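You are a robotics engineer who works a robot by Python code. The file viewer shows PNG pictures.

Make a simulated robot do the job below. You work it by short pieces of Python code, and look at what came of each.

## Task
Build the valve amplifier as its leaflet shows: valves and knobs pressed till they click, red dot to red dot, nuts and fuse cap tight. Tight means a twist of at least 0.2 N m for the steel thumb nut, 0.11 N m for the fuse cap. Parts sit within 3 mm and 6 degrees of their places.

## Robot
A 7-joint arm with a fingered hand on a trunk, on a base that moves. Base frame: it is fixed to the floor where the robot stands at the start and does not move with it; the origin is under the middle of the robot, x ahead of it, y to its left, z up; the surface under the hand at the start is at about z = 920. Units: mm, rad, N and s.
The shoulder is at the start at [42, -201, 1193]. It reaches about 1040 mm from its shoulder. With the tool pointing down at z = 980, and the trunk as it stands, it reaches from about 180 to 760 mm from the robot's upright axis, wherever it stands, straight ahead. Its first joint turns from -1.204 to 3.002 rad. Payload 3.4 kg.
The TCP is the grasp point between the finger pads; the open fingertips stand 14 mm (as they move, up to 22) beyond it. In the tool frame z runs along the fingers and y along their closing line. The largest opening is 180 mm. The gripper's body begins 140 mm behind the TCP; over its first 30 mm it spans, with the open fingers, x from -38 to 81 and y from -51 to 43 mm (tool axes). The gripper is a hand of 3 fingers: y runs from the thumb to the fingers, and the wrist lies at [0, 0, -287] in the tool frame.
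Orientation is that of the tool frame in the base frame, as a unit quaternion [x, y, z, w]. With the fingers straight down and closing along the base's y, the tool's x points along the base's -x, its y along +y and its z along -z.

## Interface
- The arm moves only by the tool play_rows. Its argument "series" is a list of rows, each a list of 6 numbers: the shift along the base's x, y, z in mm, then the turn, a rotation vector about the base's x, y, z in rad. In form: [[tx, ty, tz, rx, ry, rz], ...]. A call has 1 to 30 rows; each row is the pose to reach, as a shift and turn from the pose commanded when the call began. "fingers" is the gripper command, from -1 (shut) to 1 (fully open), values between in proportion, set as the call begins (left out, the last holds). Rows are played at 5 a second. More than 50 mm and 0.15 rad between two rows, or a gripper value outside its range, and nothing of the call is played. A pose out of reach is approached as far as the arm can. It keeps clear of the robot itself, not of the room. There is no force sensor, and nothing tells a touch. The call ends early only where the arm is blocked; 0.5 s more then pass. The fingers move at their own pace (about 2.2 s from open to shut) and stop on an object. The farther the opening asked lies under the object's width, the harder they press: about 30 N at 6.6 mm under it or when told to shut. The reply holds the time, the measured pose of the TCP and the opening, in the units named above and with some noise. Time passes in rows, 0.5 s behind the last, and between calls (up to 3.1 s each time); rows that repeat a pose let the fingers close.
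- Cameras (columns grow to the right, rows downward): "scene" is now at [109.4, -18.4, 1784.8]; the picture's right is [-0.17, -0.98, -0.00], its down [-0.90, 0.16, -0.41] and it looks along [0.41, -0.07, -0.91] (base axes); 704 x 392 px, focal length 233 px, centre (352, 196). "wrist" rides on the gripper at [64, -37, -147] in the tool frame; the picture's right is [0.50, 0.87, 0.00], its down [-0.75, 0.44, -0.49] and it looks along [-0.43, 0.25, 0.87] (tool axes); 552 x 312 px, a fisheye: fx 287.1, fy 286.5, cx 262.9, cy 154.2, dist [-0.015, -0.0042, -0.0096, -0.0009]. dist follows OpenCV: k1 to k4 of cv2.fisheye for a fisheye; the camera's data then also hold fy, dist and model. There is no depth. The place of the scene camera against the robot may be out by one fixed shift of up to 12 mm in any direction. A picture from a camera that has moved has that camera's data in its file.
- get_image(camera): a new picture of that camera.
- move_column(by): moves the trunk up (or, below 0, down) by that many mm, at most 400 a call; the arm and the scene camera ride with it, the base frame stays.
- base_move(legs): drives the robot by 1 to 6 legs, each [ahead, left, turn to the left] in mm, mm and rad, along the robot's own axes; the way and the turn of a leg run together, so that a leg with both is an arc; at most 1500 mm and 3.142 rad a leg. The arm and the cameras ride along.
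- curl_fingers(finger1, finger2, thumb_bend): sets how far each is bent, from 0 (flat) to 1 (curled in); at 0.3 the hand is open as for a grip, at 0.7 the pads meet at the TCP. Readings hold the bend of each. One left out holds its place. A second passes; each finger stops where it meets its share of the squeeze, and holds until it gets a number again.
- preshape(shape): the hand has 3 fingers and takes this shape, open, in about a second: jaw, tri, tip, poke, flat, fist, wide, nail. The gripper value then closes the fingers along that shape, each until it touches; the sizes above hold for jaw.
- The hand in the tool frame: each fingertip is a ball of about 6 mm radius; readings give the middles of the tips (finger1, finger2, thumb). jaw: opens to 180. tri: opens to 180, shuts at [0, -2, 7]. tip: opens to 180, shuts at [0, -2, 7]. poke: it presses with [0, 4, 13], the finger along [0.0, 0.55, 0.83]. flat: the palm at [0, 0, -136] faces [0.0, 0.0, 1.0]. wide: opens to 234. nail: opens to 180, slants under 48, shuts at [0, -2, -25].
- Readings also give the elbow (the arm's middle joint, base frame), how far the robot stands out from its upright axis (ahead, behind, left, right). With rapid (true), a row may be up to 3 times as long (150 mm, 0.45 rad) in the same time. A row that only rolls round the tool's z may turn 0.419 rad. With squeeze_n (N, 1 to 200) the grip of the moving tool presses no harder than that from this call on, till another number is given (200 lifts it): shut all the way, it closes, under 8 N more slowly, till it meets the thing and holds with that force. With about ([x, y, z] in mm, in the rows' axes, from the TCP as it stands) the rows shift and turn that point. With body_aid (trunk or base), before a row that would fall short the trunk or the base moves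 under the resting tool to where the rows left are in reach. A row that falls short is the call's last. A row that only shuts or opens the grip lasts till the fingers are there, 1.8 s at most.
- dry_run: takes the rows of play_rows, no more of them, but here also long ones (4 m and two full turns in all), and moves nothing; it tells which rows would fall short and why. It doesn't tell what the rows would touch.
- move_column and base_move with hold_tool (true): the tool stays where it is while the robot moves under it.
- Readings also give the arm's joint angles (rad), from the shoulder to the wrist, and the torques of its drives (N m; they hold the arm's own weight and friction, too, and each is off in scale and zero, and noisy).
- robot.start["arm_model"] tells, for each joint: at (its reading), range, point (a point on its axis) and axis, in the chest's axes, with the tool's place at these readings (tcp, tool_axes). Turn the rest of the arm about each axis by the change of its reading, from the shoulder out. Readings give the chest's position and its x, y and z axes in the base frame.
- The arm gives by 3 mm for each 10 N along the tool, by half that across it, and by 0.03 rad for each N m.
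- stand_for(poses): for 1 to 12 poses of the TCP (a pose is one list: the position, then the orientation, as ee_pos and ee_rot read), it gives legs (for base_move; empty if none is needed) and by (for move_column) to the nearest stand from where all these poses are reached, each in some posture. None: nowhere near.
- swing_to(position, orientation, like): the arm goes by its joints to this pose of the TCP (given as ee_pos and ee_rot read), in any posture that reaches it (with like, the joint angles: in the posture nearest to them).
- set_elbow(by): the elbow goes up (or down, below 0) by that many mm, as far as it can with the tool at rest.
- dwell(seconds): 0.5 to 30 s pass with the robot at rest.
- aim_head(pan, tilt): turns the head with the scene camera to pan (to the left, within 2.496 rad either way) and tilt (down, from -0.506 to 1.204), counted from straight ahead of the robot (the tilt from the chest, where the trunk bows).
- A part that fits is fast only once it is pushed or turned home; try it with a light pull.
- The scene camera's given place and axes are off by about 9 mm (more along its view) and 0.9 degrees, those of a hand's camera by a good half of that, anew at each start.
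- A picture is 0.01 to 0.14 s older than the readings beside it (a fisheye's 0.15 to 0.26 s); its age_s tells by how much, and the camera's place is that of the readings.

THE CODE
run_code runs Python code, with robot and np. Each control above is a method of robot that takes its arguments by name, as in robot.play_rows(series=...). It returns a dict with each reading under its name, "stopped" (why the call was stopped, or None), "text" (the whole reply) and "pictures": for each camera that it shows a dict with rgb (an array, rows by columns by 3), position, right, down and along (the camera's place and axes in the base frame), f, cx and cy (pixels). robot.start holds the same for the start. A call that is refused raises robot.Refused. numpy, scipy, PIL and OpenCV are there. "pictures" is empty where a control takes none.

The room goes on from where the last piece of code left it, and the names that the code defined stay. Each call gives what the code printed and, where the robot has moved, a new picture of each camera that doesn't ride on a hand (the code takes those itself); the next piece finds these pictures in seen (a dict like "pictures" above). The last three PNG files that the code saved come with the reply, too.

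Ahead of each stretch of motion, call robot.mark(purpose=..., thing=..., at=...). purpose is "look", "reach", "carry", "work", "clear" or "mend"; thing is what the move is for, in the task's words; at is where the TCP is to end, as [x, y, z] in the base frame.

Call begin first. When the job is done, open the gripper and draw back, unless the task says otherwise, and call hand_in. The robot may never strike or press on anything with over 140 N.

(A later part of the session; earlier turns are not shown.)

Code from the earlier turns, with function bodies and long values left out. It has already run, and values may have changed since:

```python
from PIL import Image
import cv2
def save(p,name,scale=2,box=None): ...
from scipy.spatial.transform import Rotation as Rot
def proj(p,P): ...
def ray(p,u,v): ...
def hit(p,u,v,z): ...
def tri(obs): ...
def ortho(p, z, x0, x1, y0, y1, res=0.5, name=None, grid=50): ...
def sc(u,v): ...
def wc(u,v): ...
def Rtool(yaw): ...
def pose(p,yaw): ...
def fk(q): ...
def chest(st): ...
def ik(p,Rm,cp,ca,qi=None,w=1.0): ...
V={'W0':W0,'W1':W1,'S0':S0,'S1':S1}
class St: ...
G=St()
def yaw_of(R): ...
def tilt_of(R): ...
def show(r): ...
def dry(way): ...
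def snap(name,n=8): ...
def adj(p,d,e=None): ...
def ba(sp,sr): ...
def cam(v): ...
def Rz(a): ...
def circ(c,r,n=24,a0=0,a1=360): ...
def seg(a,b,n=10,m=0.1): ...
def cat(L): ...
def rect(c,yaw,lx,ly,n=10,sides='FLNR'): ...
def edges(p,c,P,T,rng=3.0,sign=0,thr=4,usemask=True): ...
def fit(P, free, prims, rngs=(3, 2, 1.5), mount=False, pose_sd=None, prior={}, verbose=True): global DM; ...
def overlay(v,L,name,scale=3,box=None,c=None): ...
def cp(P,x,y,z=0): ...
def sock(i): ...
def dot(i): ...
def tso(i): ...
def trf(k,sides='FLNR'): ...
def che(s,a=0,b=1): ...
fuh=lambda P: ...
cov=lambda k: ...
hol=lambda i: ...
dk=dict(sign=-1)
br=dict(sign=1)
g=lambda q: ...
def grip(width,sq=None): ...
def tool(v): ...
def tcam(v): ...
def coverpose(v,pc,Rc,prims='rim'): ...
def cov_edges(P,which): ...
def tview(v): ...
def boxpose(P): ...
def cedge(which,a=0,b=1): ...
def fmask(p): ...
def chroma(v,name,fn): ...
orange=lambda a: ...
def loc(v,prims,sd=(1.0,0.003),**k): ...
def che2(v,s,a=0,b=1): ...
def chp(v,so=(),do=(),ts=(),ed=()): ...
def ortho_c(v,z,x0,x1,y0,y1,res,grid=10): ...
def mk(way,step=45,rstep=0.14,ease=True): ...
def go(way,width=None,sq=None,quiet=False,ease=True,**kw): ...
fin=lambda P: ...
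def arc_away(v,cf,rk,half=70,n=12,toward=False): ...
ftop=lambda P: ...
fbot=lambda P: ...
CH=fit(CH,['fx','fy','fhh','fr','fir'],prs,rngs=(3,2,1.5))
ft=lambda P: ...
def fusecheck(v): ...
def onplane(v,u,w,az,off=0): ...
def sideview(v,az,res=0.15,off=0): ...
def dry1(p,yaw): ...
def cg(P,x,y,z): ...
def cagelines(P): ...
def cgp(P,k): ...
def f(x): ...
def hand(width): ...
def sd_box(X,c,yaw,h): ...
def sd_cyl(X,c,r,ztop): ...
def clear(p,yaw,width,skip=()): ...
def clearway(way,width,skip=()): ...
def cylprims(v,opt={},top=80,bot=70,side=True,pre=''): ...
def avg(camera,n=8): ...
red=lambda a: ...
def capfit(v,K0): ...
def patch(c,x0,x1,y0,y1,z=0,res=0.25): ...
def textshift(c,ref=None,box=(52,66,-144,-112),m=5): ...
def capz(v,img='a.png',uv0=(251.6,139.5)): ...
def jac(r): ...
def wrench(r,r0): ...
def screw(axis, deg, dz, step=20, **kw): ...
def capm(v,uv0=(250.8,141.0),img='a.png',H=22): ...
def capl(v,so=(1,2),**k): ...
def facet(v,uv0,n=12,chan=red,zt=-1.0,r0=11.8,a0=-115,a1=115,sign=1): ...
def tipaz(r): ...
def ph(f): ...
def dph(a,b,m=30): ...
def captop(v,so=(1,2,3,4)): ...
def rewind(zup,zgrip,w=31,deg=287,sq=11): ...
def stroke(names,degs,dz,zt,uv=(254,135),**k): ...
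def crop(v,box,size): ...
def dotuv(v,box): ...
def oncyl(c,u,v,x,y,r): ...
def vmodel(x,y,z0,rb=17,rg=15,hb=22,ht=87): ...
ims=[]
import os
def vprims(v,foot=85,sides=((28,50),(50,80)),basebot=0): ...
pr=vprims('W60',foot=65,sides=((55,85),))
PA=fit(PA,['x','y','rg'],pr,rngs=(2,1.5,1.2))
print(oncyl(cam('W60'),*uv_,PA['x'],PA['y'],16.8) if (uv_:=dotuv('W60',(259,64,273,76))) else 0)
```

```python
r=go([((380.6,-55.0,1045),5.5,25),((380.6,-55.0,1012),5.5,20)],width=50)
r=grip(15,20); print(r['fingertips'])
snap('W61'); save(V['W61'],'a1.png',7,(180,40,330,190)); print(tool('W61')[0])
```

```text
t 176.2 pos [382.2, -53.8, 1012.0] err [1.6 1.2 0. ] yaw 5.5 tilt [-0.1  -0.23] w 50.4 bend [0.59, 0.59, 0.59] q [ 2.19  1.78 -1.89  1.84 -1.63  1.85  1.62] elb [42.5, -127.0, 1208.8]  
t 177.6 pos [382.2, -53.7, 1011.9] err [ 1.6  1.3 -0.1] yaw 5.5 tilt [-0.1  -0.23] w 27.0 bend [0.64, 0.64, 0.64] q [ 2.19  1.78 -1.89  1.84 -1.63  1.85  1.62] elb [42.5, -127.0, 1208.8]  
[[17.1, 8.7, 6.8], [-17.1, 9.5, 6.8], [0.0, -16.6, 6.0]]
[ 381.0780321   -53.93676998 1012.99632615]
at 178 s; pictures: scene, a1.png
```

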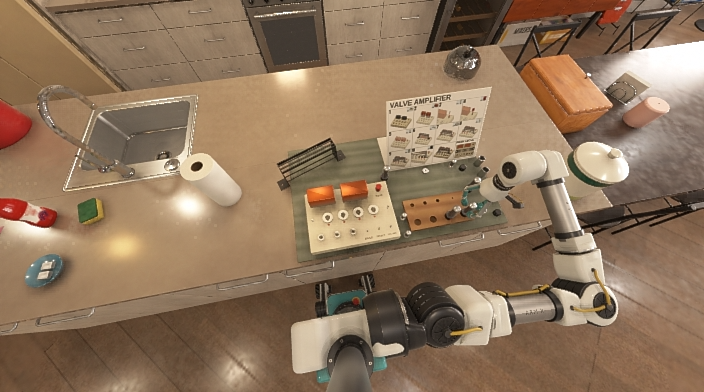

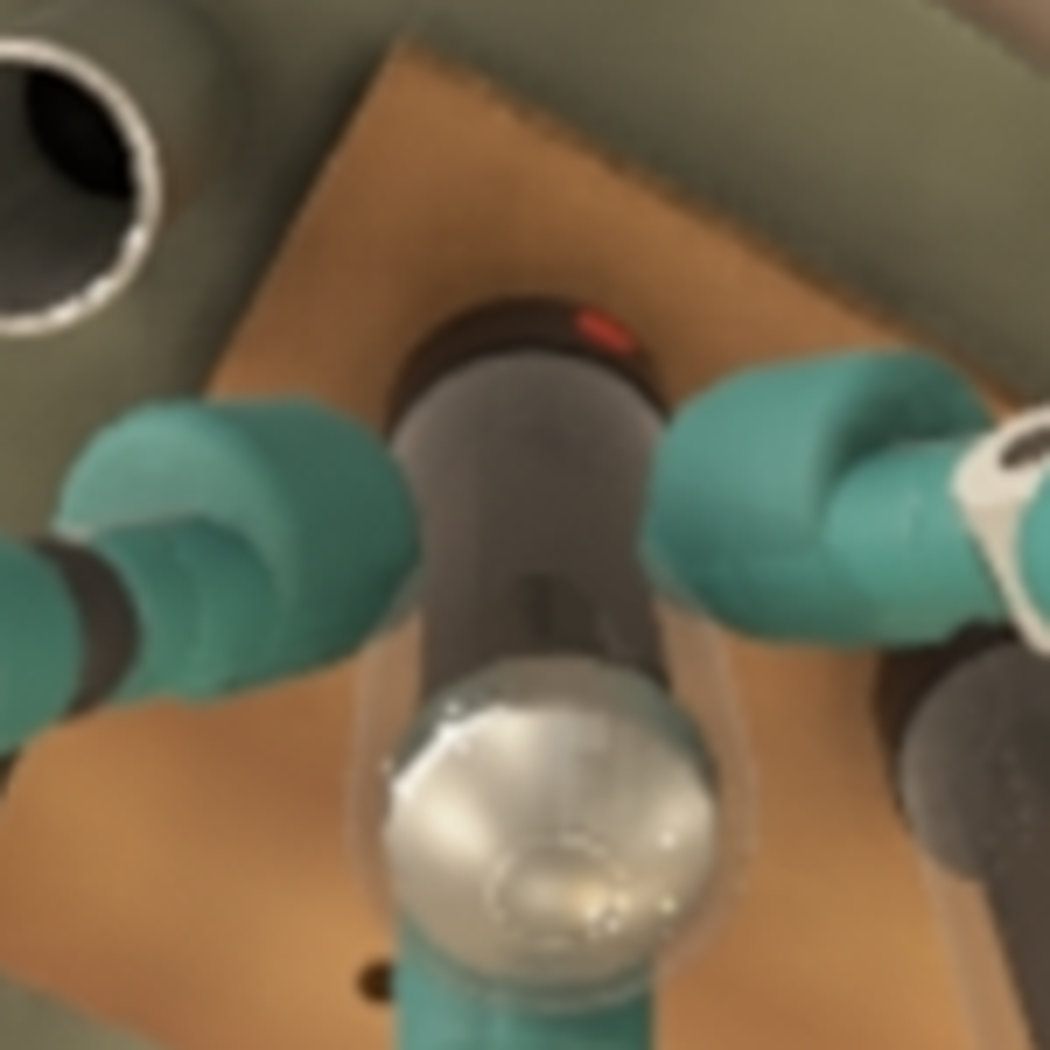

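```python
def vprims(v,foot=50,sides=((75,86),),basebot=55,top=0):
    C=V[v]['position']; out=[]
    ax=lambda P,h:np.array([P['x']+P.get('tx',0)*h/100,P['y']+P.get('ty',0)*h/100,P['z0']+h])
    def tc(P,h,r,half,n,toward):
        c=ax(P,h); d=c-C; a=np.degrees(np.arctan2(d[1],d[0]))+(180 if toward else 0); X,T=circ(c,r,n,a-half,a+half)
        X=X.copy(); X[:,2]-=(X[:,0]-c[0])*P.get('tx',0)/100+(X[:,1]-c[1])*P.get('ty',0)/100; return X,T
    def sd(rk,za,zb):
        def f(P):
            u=ax(P,1)-ax(P,0); u/=np.linalg.norm(u); d=ax(P,0)-C; d-=u*(d@u); D=np.linalg.norm(d); d/=D; n=np.cross(u,d); b=np.arccos(-P[rk]/D); L=[]
            for s in (-1,1):
                o=P[rk]*(np.cos(b)*d+s*np.sin(b)*n); A,B=ax(P,zb)+o,ax(P,za)+o
                L.append(seg(A,B,8) if s>0 else seg(B,A,8))
            return cat(L)
        return f
    if foot: out.append((v,lambda P:tc(P,P['hb'],P['rg'],foot,16,True),br))
    for za,zb in sides: out.append((v,sd('rg',za,zb),dict(thr=2)))
    if basebot: out.append((v,lambda P:tc(P,0,P['rb'],basebot,16,True),dk))
    if top: out.append((v,lambda P:tc(P,P['hs'],P['rs'],top,28,False),dict(usemask=False)))
    return out
PA.update(hs=88,rs=12.3,tx=0,ty=0)
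pr0=vprims('W60',foot=65,sides=((55,80),),basebot=0,top=115)
PA=fit(PA,['x','y','rg','hs','rs'],pr0,rngs=(2,1.5,1.2))
PB=dict(PA,ty=3)
pr=vprims('W61',sides=((66,80),),top=115)
PB=fit(PB,['x','y','tx','ty','rb','rg','rs'],pr,rngs=(3,2,1.5,1.2))
a=overlay('W60',[q[1](PA) for q in pr0],None,9,(222,50,290,150)); b=overlay('W61',[q[1](PB) for q in pr],None,7.5,(215,72,300,192))
Image.fromarray(np.hstack([a,b])).save('a1.png')
```

```text
n 60 med|res| px 0.15 cost 19 x=381.66(0.15) y=-53.68(0.09) rg=15.86(0.10) hs=87.72(0.51) rs=12.14(0.08)
n 71 med|res| px 0.20 cost 47 x=383.10(0.13) y=-54.17(0.13) tx=-2.06(0.22) ty=3.76(0.20) rb=16.50(0.14) rg=15.63(0.06) rs=11.82(0.08)
at 178 s; pictures: a1.png
```

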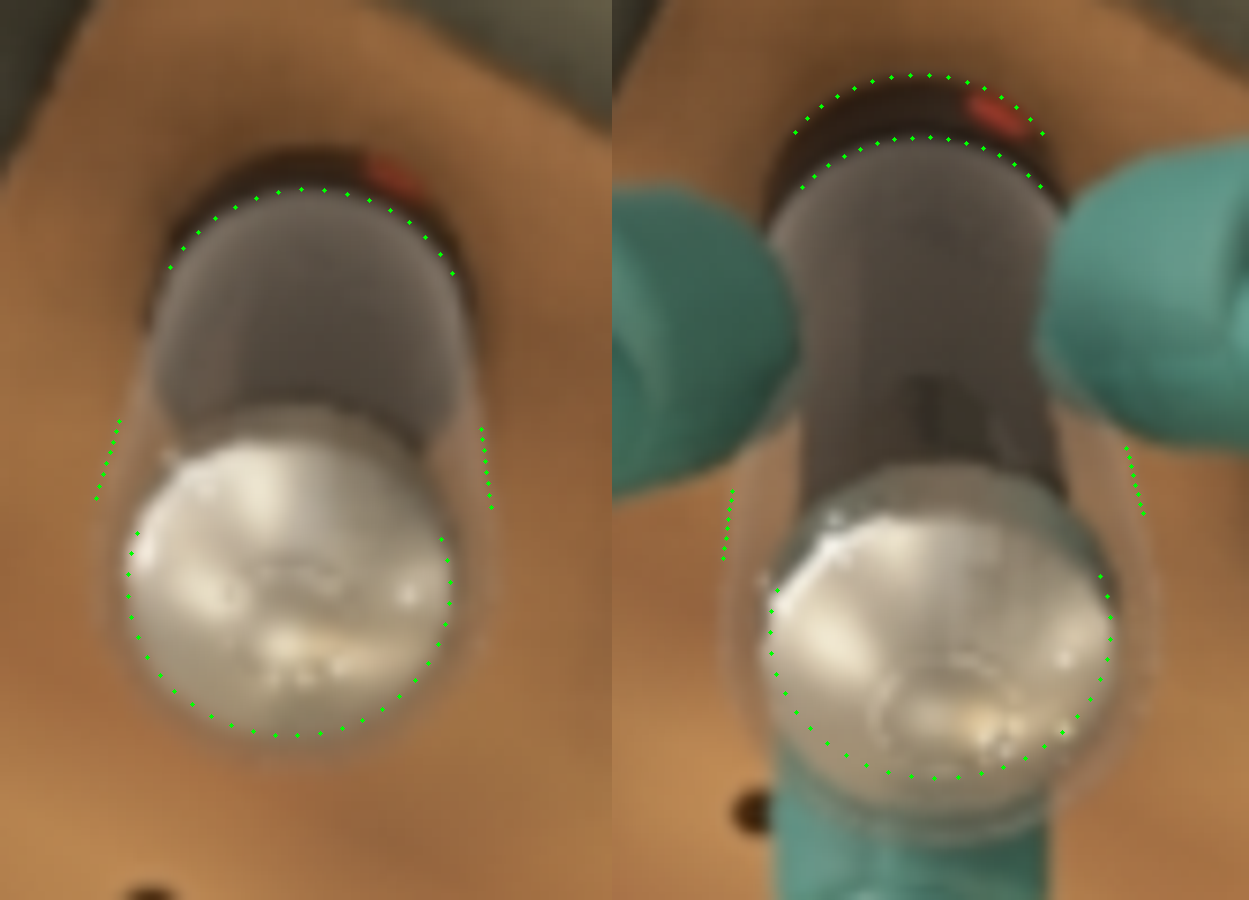

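```python
def ball(v,a0=-115,a1=115,n=30):
    C=V[v]['position']
    def f(P):
        h=P['hs']; c=np.array([P['x']+P.get('tx',0)*h/100,P['y']+P.get('ty',0)*h/100,P['z0']+h]); d=c-C; D=np.linalg.norm(d); d/=D; r=P['rs']
        e1_=np.array([0,0,1.])-d*d[2]; e1_/=np.linalg.norm(e1_); e2_=np.cross(-d,e1_); a=np.radians(np.linspace(a0,a1,n))[:,None]
        cc=c-d*r*r/D; rr=r*np.sqrt(1-r*r/D/D)
        return cc+rr*(np.cos(a)*e1_+np.sin(a)*e2_),-np.sin(a)*e1_+np.cos(a)*e2_
    return (v,f,dict(usemask=False,**br))
PA.update(hs=80,rs=13)
pr0=vprims('W60',foot=65,sides=((55,75),),basebot=0)+[ball('W60')]
PA=fit(PA,['x','y','rg','hs','rs'],pr0,rngs=(4,2,1.5,1.2))
PB=dict(PA,ty=3.7)
pr=vprims('W61',sides=((66,78),))+[ball('W61')]
PB=fit(PB,['x','y','tx','ty','rb','rg','rs'],pr,rngs=(4,2,1.5,1.2))
a=overlay('W60',[q[1](PA) for q in pr0]+[ball('W60',115,245,10)[1](PA)],None,9,(222,50,290,150)); b=overlay('W61',[q[1](PB) for q in pr]+[ball('W61',115,245,10)[1](PB)],None,7.5,(215,72,300,192))
Image.fromarray(np.hstack([a,b])).save('a1.png')
```

```text
n 62 med|res| px 0.19 cost 23 x=381.68(0.14) y=-53.69(0.09) rg=15.86(0.10) hs=85.29(0.54) rs=12.15(0.09)
n 76 med|res| px 0.25 cost 42 x=382.75(0.15) y=-54.25(0.14) tx=0.37(0.22) ty=5.18(0.20) rb=16.31(0.15) rg=15.92(0.07) rs=12.12(0.06)
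at 178 s; pictures: a1.png
```

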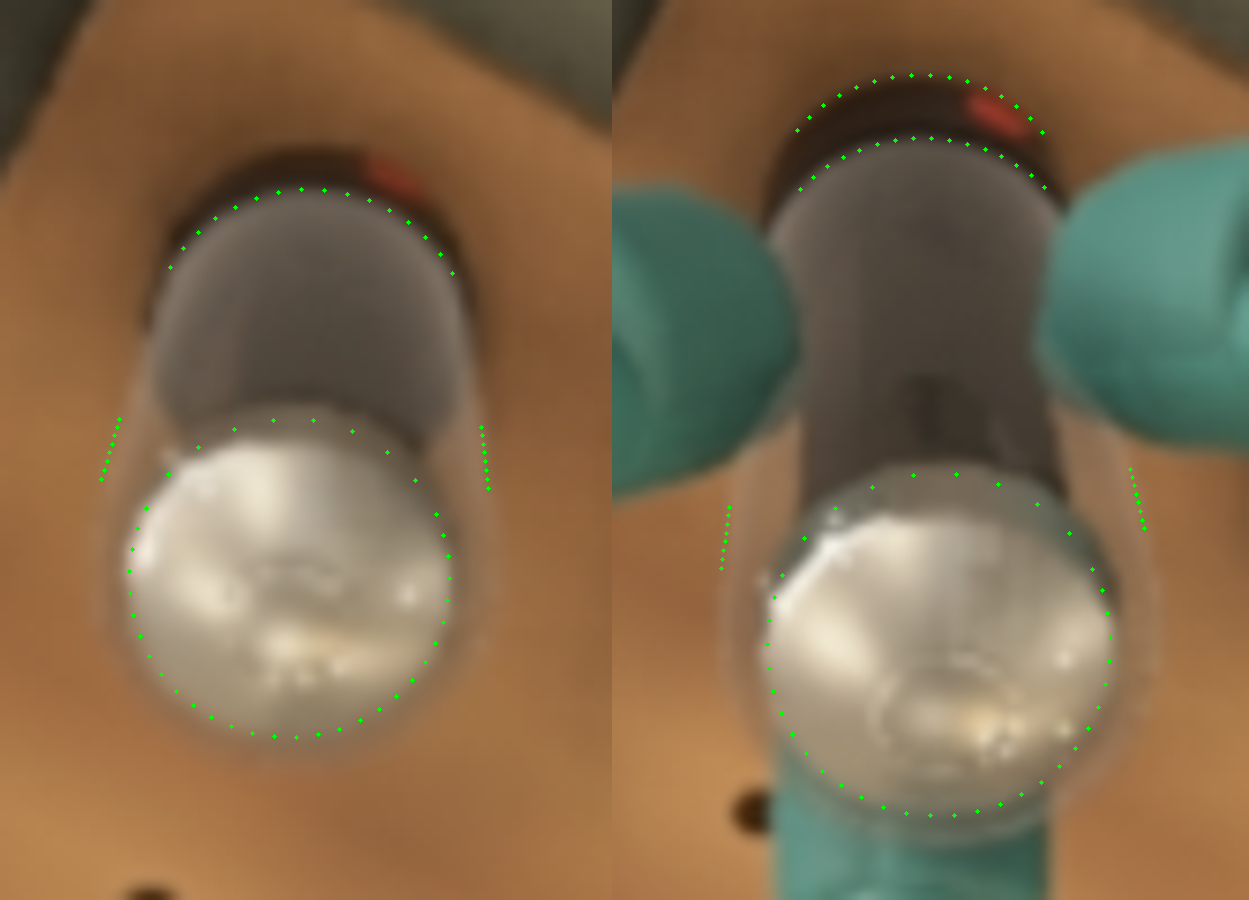

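```python
def vdot(v,P,box=None,h=10):
    c=cam(v)
    if box is None:
        a=V[v]['rgb'].astype(float); X=circ([P['x'],P['y'],P['z0']+h],16.6,72)[0]; X=X[((X-[P['x'],P['y'],0])[:,:2]@(c['position']-X.mean(0))[:2])>0]; uv=proj(c,X).round().astype(int); g=(a[...,0]-1.75*a[...,1])[uv[:,1],uv[:,0]]; u,w=uv[g.argmax()]; box=(u-7,w-5,u+8,w+6)
    uv=dotuv(v,box); x,y=P['x']+P.get('tx',0)*h/100,P['y']+P.get('ty',0)*h/100
    p,az=oncyl(c,*uv,x,y,16.8); p2=hit(c,*uv,P['z0']+h); az2=np.degrees(np.arctan2(p2[1]-y,p2[0]-x))%360
    print('dot uv',np.round(uv,1),'h %.1f az %.1f | fixed h: r %.1f az %.1f'%(p[2]-P['z0'],az,np.hypot(p2[0]-x,p2[1]-y),az2)); return az2
def place_pose(P,az,tgt,azt):
    b=np.array([P['x'],P['y'],P['z0']]); u=np.array([P.get('tx',0)/100,P.get('ty',0)/100,1]); u/=np.linalg.norm(u)
    w=np.cross(u,[0,0,1.]); D=Rot.from_euler('z',((azt-az+180)%360-180),degrees=True)*Rot.from_rotvec(w)
    return np.array(tgt)+D.apply(G.p-b),D*G.R
az=vdot('W61',PB)
S4=cp(CH,0,90,11.4); print(S4)
p,R=place_pose(PB,az,S4+[0,0,19],185); print(p,yaw_of(R),tilt_of(R))
robot.mark(purpose='carry',thing='big valve',at=[float(v) for v in p-[0,0,19]])
HV=943-G.p[2]
r=go([(G.p+[0,0,16],G.R,8),(G.p+[0,0,70],G.R,28),(G.p+[2,15,118],G.R),((385,60,1135),R),((p[0],p[1]-50,1110),R),((p[0],p[1],1095),R,30),(p,R,12)])
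snap('W62'); save(V['W62'],'a1.png',2.5)
```

```text
dot uv [265.9  86.8] h 9.7 az 187.8 | fixed h: r 16.9 az 188.0
[403.16794837 496.76328142 990.16768856]
[ 400.55107801  492.58003102 1078.02854789] 2.533814804867461 [0.36 2.95]
t 183.0 pos [402.7, 493.7, 1079.6] err [2.1 1.1 1.6] yaw 2.9 tilt [0.39 2.76] w 27.0 bend [0.65, 0.64, 0.65] q [ 1.88  0.5  -1.56  1.91 -1.3   1.57  3.02] elb [402.4, 127.1, 1343.1]
at 183 s; pictures: scene, a1.png
```

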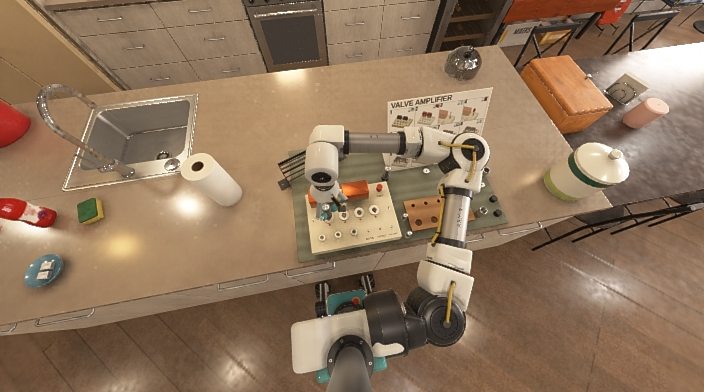

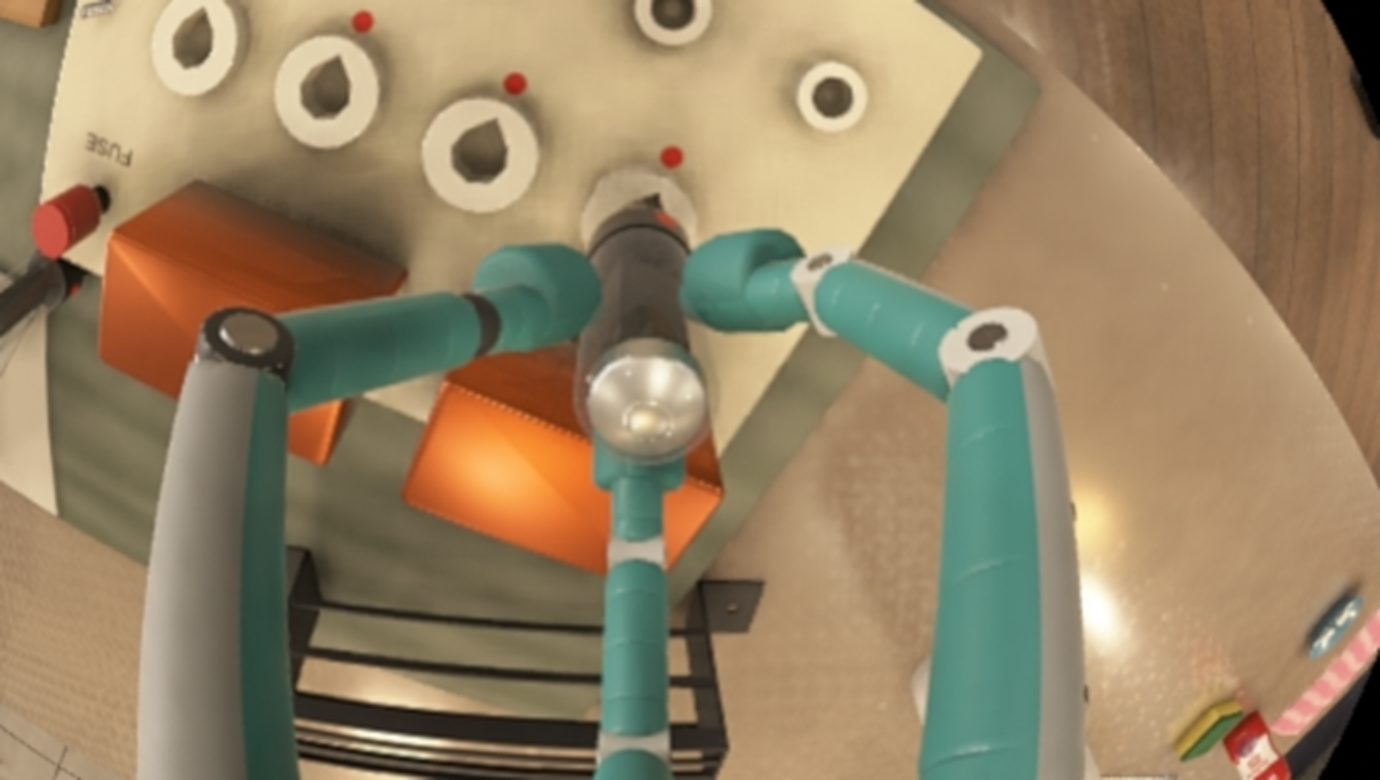

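```python
print([j['range'] for j in robot.start['arm_model']['joints']] if 'joints' in robot.start['arm_model'] else robot.start['arm_model'])
v='W62'
loc(v,[q[1:] for q in chp(v,(2,3),(2,3,4),(3,))]+[(arc_away(v,lambda P:cp(P,0,90,P['sh']),'sr',60,16,toward=True),br)],rngs=(4,2.5,1.5))
c=cam(v); T0=tool('W61')[0]; c0=cam('W61')
def predict(P,v0,v):
    c0,c=cam(v0),cam(v); A0=np.array([c0['right'],c0['down'],c0['along']]); A=np.array([c['right'],c['down'],c['along']]); M=A.T@A0
    b=c['position']+M@(np.array([P['x'],P['y'],P['z0']])-c0['position']); u=M@np.array([P['tx']/100,P['ty']/100,1]); Q=dict(P); Q.update(x=b[0],y=b[1],z0=b[2],tx=100*u[0]/u[2],ty=100*u[1]/u[2]); return Q
PC=predict(PB,'W61',v); print({k:round(float(x),2) for k,x in PC.items()})
pr=vprims(v,sides=(),basebot=45)+[ball(v)]
PC=fit(PC,['x','y','tx','ty'],pr,rngs=(3,2,1.5,1.2)); az=vdot(v,PC); print(S4)
overlay(v,[q[1](PC) for q in pr]+[sock(4)(CH),dot(4)(CH),sock(3)(CH),dot(3)(CH)],'a1.png',6.5,(160,20,310,195))
```

```text
{'at': [1.971, 0.55519, -1.29277, 1.56521, -1.26973, 2.01044, 2.68781], 'range': [[-1.15192, 2.96706], [-0.40143, 2.56563], [-2.56563, 2.56563], [0.03491, 2.51327], [-2.86234, 2.86234], [-2.00713, 2.00713], [-3.00197, 3.00197]], 'point': [[15.8, -121.9, 0.8], [15.8, -196.8, 1.1], [106.0, -257.6, 39.8], [328.0, -373.0, 144.6], [394.2, -297.3, 206.5], [422.5, -71.2, 310.5], [426.7, -71.5, 255.7]], 'axis': [[-0.0003, -1.0, 0.0035], [0.3928, -0.0033, -0.9196], [0.7814, -0.5262, 0.3356], [-0.5108, -0.2302, 0.8283], [0.3629, 0.8157, 0.4505], [-0.8957, 0.4386, -0.0725], [0.0778, -0.0058, -0.9969]], 'slides': [False, False, False, False, False, False, False], 'tcp': [444.8, -72.9, 24.2], 'tool_axes': [[-0.997, 0.0003, -0.0778], [0.0007, 1.0, -0.0058], [0.0778, -0.0058, -0.9969]]}
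n 130 med|res| px 0.11 cost 34 
W62 [-1.1008  1.1382  1.3259  0.0023 -0.0006  0.0004]
{'x': 404.73, 'y': 497.69, 'z0': 1010.34, 'rb': 16.31, 'rg': 15.92, 'hb': 20.0, 'hs': 85.29, 'rs': 12.12, 'tx': -0.1, 'ty': -0.32}
n 60 med|res| px 0.30 cost 51 x=405.23(0.12) y=498.10(0.11) tx=0.48(0.20) ty=-0.11(0.16)
dot uv [265.8  87.4] h 9.1 az 185.5 | fixed h: r 17.1 az 186.1
[403.16794837 496.76328142 990.16768856]
at 183 s; pictures: a1.png
```

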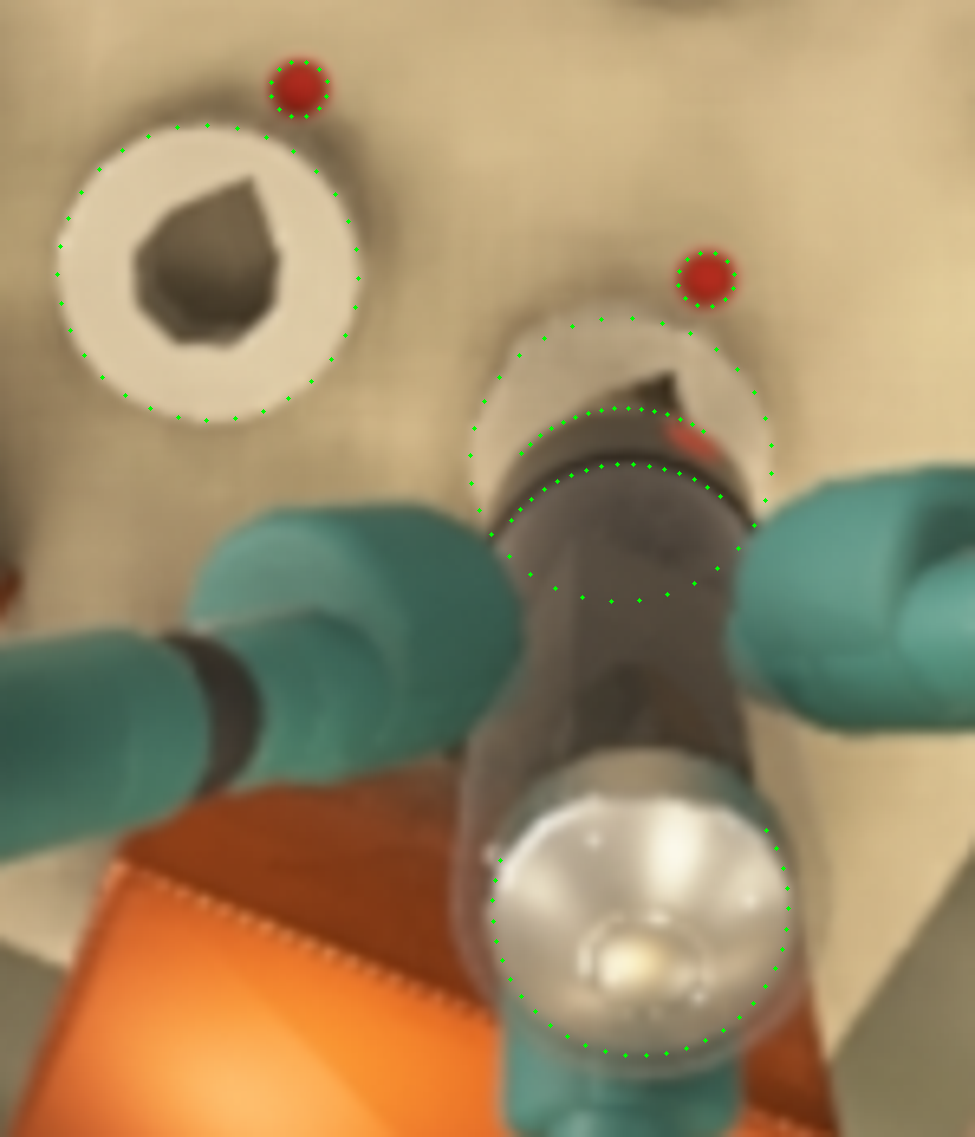

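```python
r0=G.r; p0=G.p+[-1.8,-1.1,0]
r=go([(p0-[0,0,5],G.R,5),(p0-[0,0,14],G.R,3)]); print(wrench(r,r0),r['fingertips'])
def vcheck(v,P,v0,i,so,do,ts,fitit=True,name='a1.png'):
    snap(v); loc(v,[q[1:] for q in chp(v,so,do,ts)],rngs=(4,2.5,1.5),verbose=False)
    Q=predict(P,v0,v); S=cp(CH,0,(i-2.5)*60,11.4); print('pred',np.round([Q['x']-S[0],Q['y']-S[1],Q['z0']-S[2],Q['tx'],Q['ty']],2))
    pr=vprims(v,sides=(),basebot=45)+[ball(v)]
    Q=fit(Q,['x','y','tx','ty'],pr,rngs=(3,2,1.5,1.2),verbose=False); print('fit ',np.round([Q['x']-S[0],Q['y']-S[1],Q['z0']-S[2],Q['tx'],Q['ty']],2)); az=vdot(v,Q)
    a=overlay(v,[q[1](Q) for q in pr]+[sock(i)(CH),dot(i)(CH)],None,6.5,(205,50,310,195)); b=overlay(v,[np.zeros((1,3))],None,6.5,(205,50,310,195)); Image.fromarray(np.hstack([a,b])).save(name)
    return Q,az
PD,az=vcheck('W63',PC,'W62',4,(2,3),(2,3,4),(3,))
```

```text
t 184.7 pos [400.1, 493.3, 1065.8] err [1.3 1.8 1.8] yaw 2.9 tilt [0.5  2.76] w 26.5 bend [0.65, 0.64, 0.65] q [ 1.92  0.5  -1.63  1.93 -1.29  1.51  3.02] elb [403.2, 125.0, 1350.1]  
(array([0.1, 1.2, 4.3]), array([ 0.76, -0.39, -0.13])) [[15.7, 9.8, 6.9], [-16.9, 9.6, 7.3], [0.0, -16.6, 6.0]]
pred [-0.25  1.17  5.64  0.18 -0.07]
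fit  [ 0.71  0.84  5.64 -1.19  0.17]
dot uv [265.4  88.3] h 9.0 az 184.0 | fixed h: r 17.1 az 184.6
at 185 s; pictures: scene, a1.png
```

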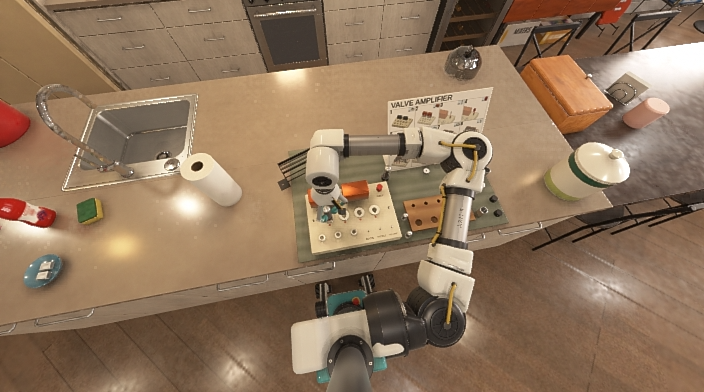

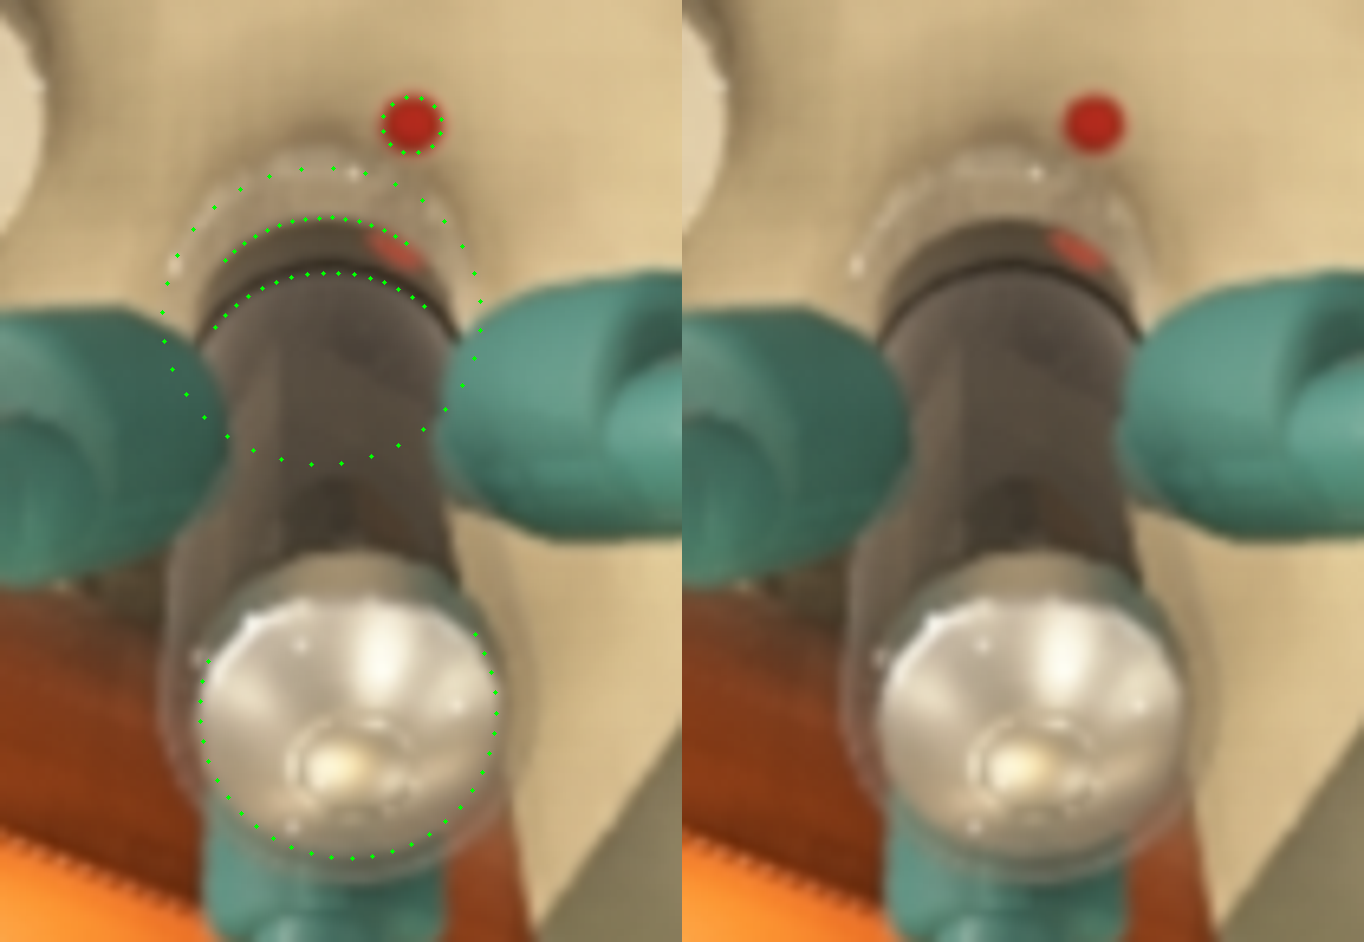

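```python
robot.mark(purpose='work',thing='big valve',at=[float(v) for v in G.p-[0,0,9]])
r=go([(G.p+[-0.4,-0.8,-7],G.R,2.5)]); print(wrench(r,r0),r['fingertips'])
PE,az=vcheck('W64',PD,'W63',4,(2,3),(2,3,4),(3,))
```

```text
t 186.0 pos [400.1, 492.9, 1060.6] err [1.7 2.2 3.6] yaw 2.8 tilt [0.5  3.11] w 27.7 bend [0.65, 0.64, 0.65] q [ 1.91  0.5  -1.63  1.94 -1.3   1.51  3.02] elb [403.4, 124.3, 1345.7]  
(array([-1.5, -1. ,  9.8]), array([-0.55,  0.7 , -0.12])) [[15.7, 9.8, 6.9], [-16.8, 10.7, 6.3], [0.0, -16.6, 6.0]]
pred [-0.07  0.15  1.45 -1.3  -0.08]
fit  [ 0.73  0.86  1.45 -2.16 -0.81]
dot uv [265.2  89.1] h 8.4 az 185.0 | fixed h: r 17.2 az 186.1
at 186 s; pictures: scene, a1.png
```

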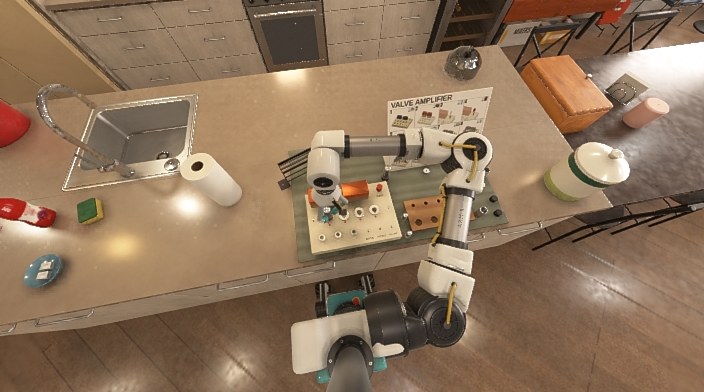

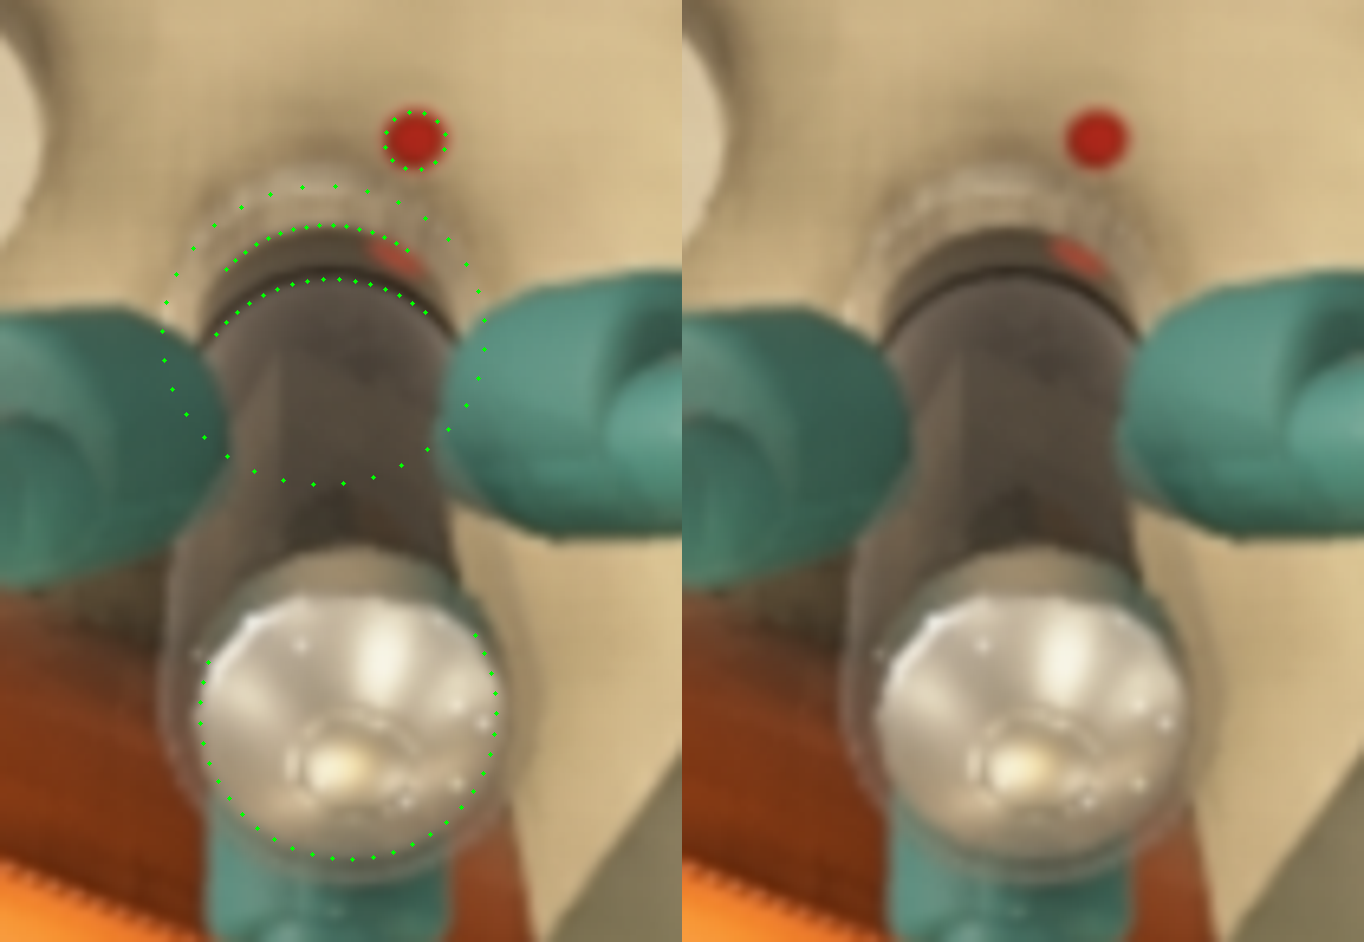

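```python
r=go([(G.p+[0,0,-5],G.R,2.5)]); print(wrench(r,r0),r['fingertips'])
PF,az=vcheck('W65',PE,'W64',4,(2,3),(2,3,4),(3,))
```

```text
t 186.9 pos [400.2, 492.5, 1058.4] err [1.8 1.8 6.4] yaw 2.8 tilt [0.5  3.11] w 28.3 bend [0.65, 0.64, 0.65] q [ 1.91  0.5  -1.65  1.94 -1.31  1.49  3.02] elb [403.0, 124.0, 1348.2]  
(array([ 0.4,  1.7, 14.1]), array([ 1.45, -0.72, -0.19])) [[15.8, 9.7, 6.6], [-16.8, 10.7, 6.3], [0.0, -16.6, 6.0]]
pred [ 0.24  0.7  -0.17 -2.08 -0.81]
fit  [ 0.87  0.91 -0.17 -2.75 -0.78]
dot uv [265.2  89.9] h 8.5 az 184.5 | fixed h: r 17.2 az 185.5
at 187 s; pictures: scene, a1.png
```

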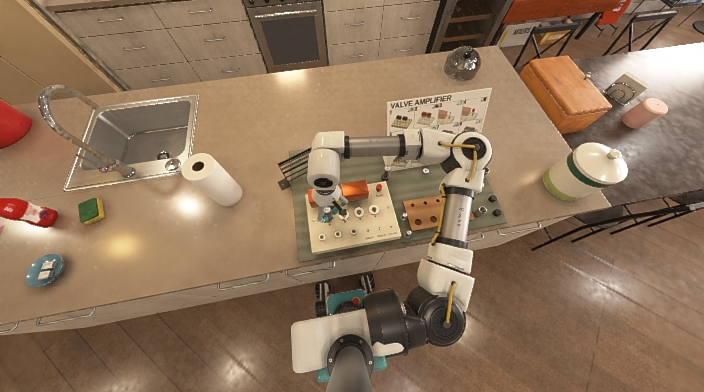

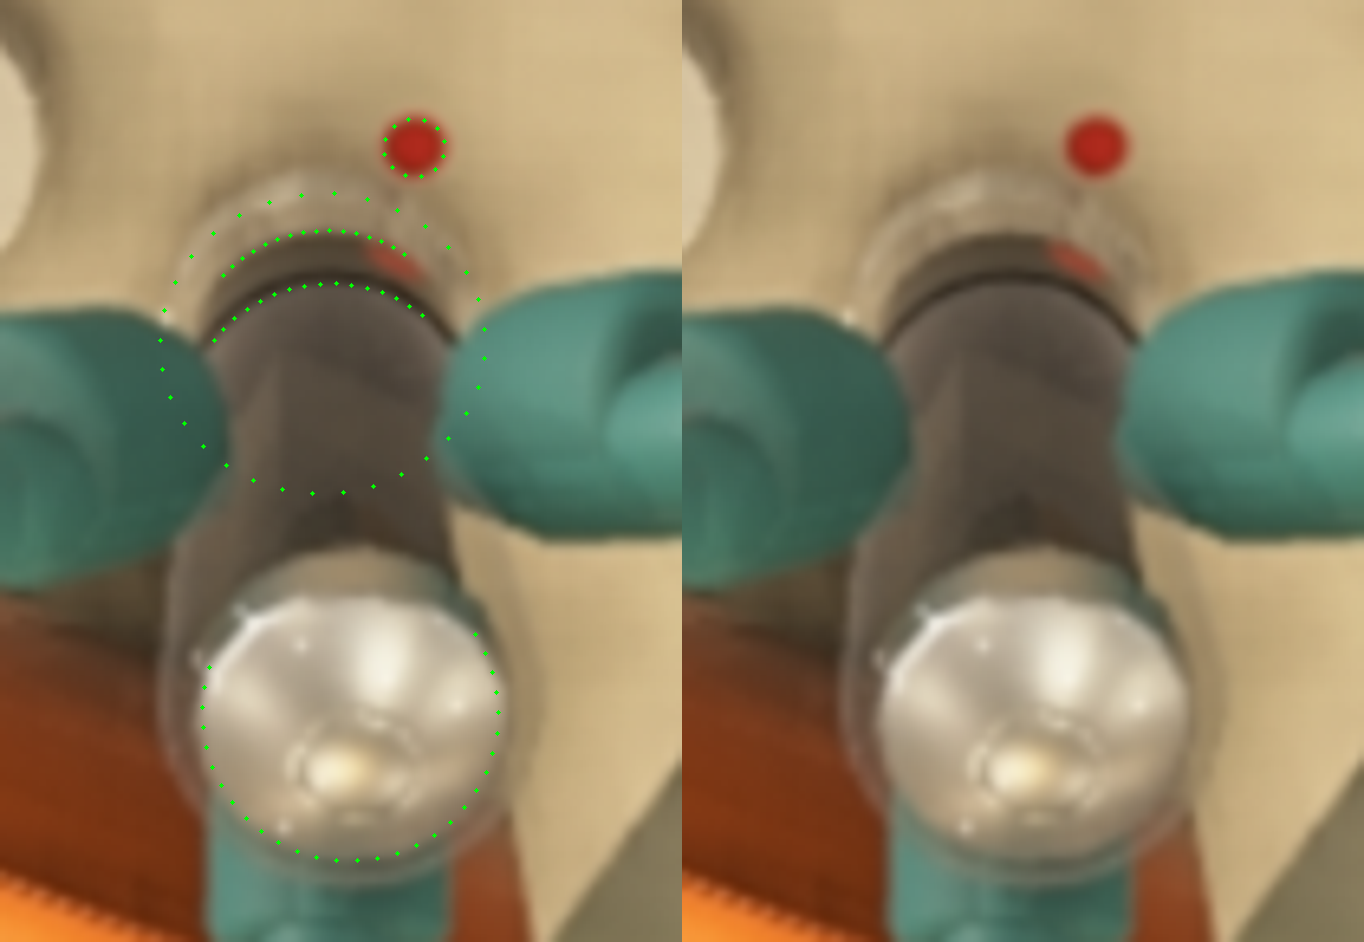

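```python
r=go([(G.p+[0.5,0.2,-4],G.R,2.5)]); print(wrench(r,r0),r['fingertips'])
PG,az=vcheck('W66',PF,'W65',4,(2,3),(2,3,4),(3,),name='a1.png')
```

```text
t 187.8 pos [399.2, 492.6, 1054.7] err [0.3 1.7 6.7] yaw 2.8 tilt [0.61 3.11] w 28.2 bend [0.65, 0.64, 0.65] q [ 1.9   0.5  -1.65  1.94 -1.31  1.48  3.02] elb [403.8, 128.3, 1350.0]  
(array([ 0.5,  1.7, 16.3]), array([ 1.6 , -0.96, -0.23])) [[15.8, 9.7, 6.6], [-17.7, 11.0, 5.6], [0.0, -16.6, 6.0]]
pred [ 1.55  0.97 -4.37 -2.72 -0.94]
fit  [ 1.14  1.01 -4.37 -1.19 -1.06]
dot uv [265.7  89.8] h 8.4 az 183.6 | fixed h: r 17.2 az 184.7
at 188 s; pictures: scene, a1.png
```

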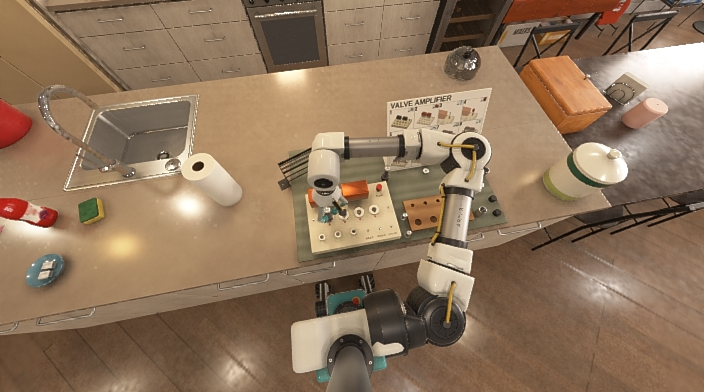

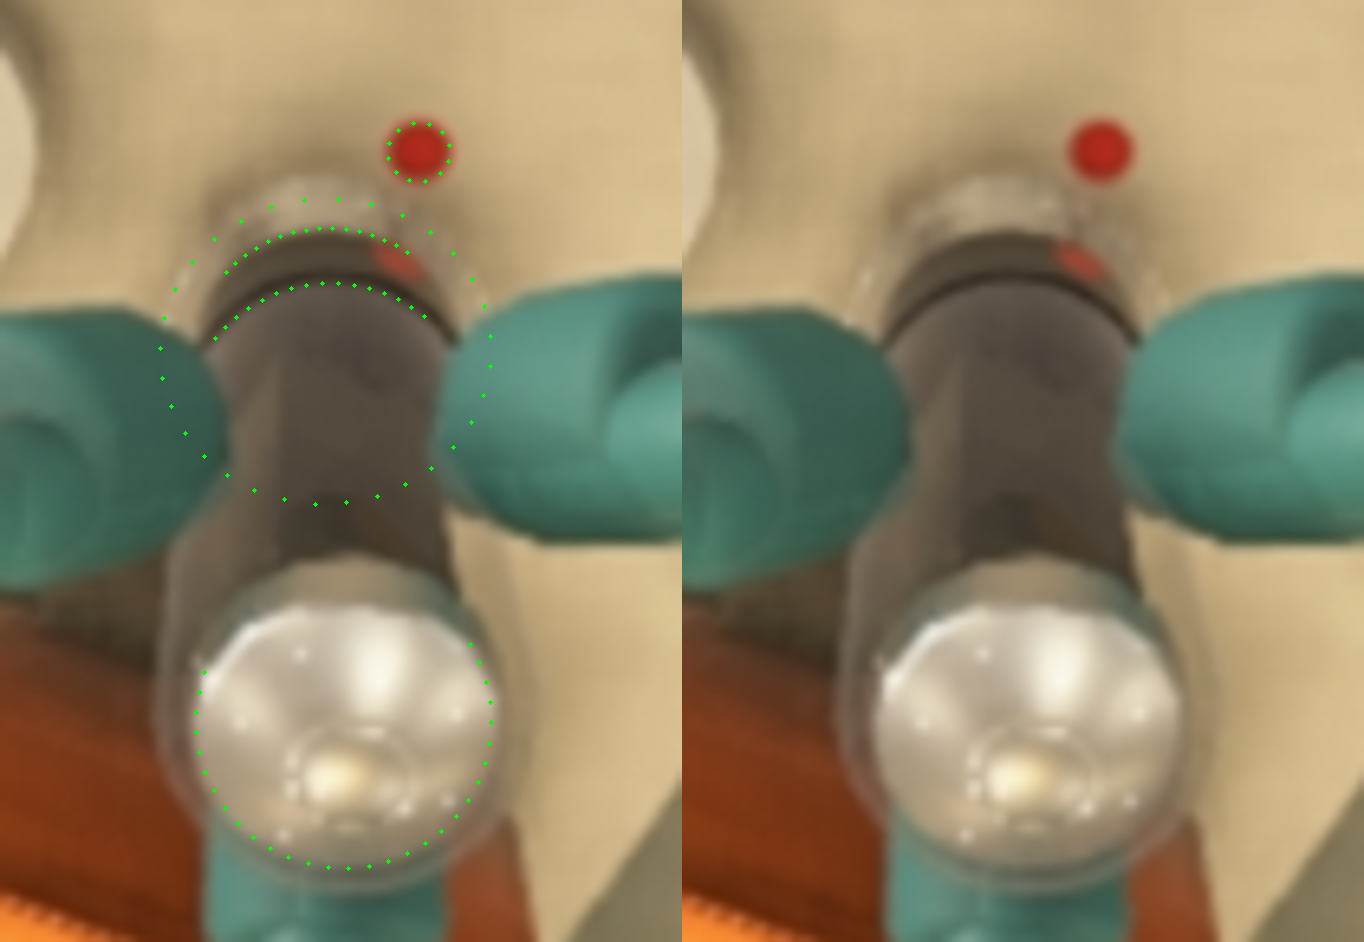

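```python
r=go([(G.p+[0,0,-4],G.R,2.5)]); print(wrench(r,r0),r['fingertips'])
PH,az=vcheck('W67',PG,'W66',4,(2,3),(2,3,4),(3,),name='a1.png')
```

```text
t 188.7 pos [400.8, 493.6, 1053.6] err [1.9 2.7 9.6] yaw 2.7 tilt [0.49 3.34] w 29.7 bend [0.65, 0.64, 0.64] q [ 1.92  0.5  -1.67  1.94 -1.3   1.47  3.01] elb [402.8, 124.1, 1352.8]  
(array([ 1.7,  2.3, 19.5]), array([ 2.14, -1.93, -0.07])) [[15.7, 8.9, 5.6], [-18.0, 9.9, 6.0], [-0.2, -14.8, 4.8]]
pred [ 1.98  2.04 -5.62 -1.33 -1.19]
fit  [ 1.42  1.17 -5.62  1.29  0.93]
dot uv [265.3  89.3] h 8.9 az 183.4 | fixed h: r 17.1 az 184.2
at 189 s; pictures: scene, a1.png
```

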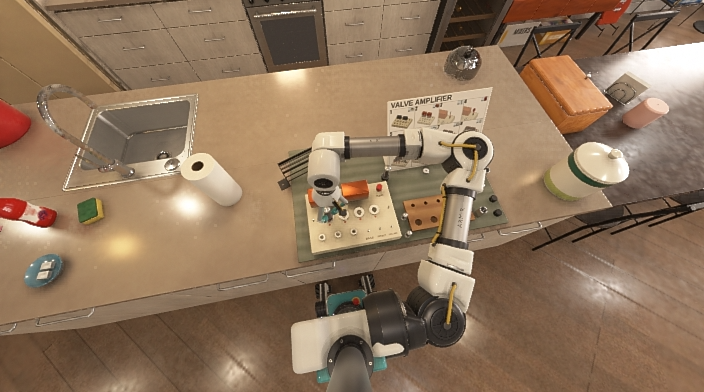

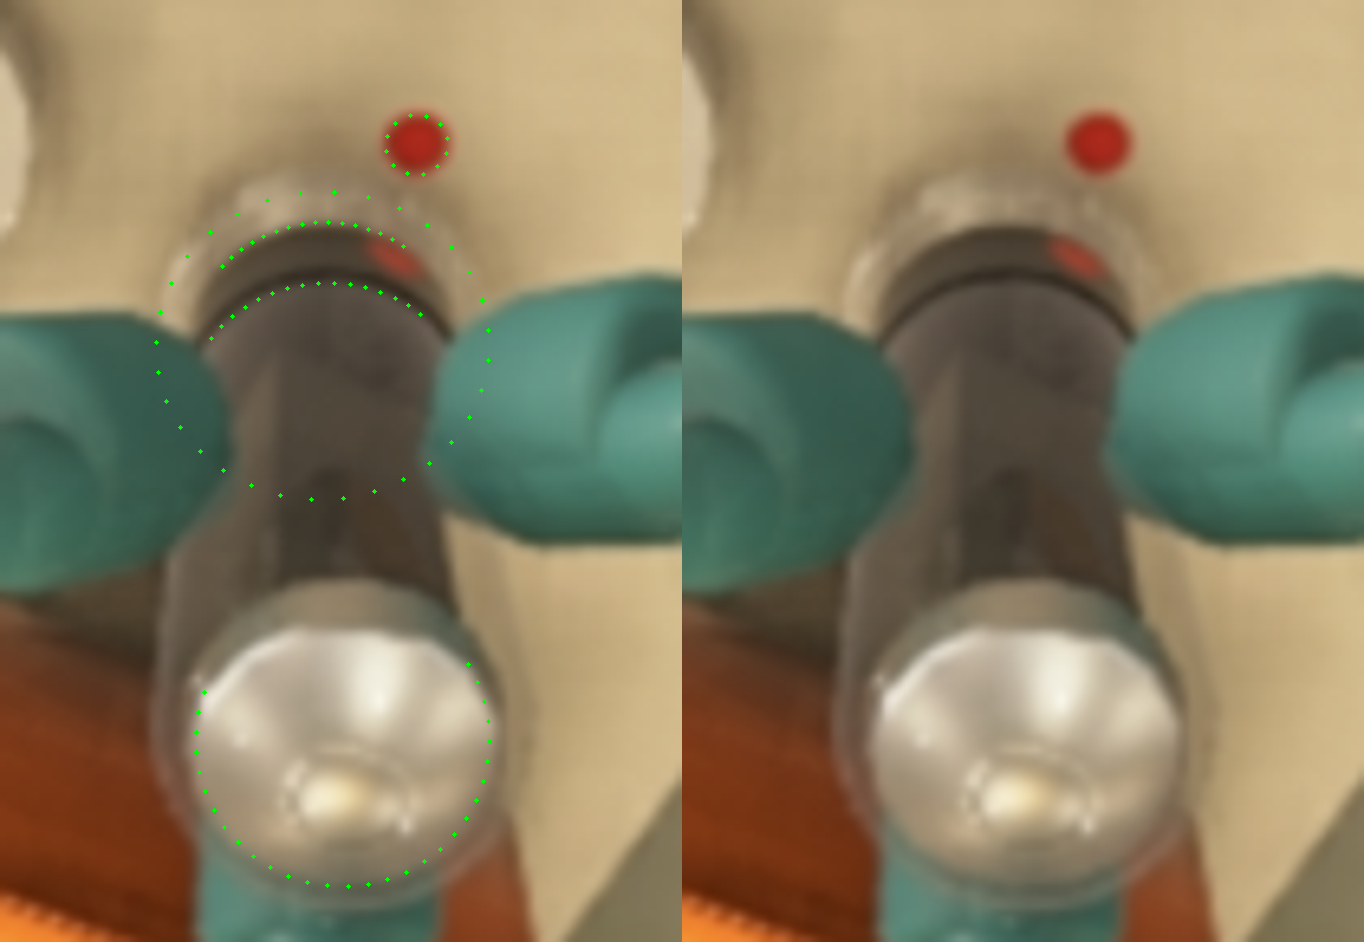

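```python
r=go([(G.p+[0,0,14],G.R,4)]); print(wrench(r,r0),r['fingertips'])
PI,az=vcheck('W68',PH,'W67',4,(2,3),(2,3,4),(3,),name='a1.png')
```

```text
t 190.0 pos [400.2, 491.8, 1055.8] err [ 1.3  0.9 -2.2] yaw 2.7 tilt [0.27 2.87] w 29.2 bend [0.65, 0.64, 0.64] q [ 1.93  0.5  -1.67  1.94 -1.29  1.48  3.01] elb [402.8, 126.1, 1350.4]  
(array([ 0.7,  2.2, -4.2]), array([ 1.94, -0.68, -0.01])) [[15.7, 8.9, 5.6], [-19.3, 9.7, 5.9], [-0.2, -14.8, 4.8]]
pred [ 0.96  0.91 -4.02  1.46  1.33]
fit  [ 1.05  0.98 -4.02  0.28  0.19]
dot uv [265.   88.9] h 8.6 az 184.3 | fixed h: r 17.2 az 185.3
at 190 s; pictures: scene, a1.png
```

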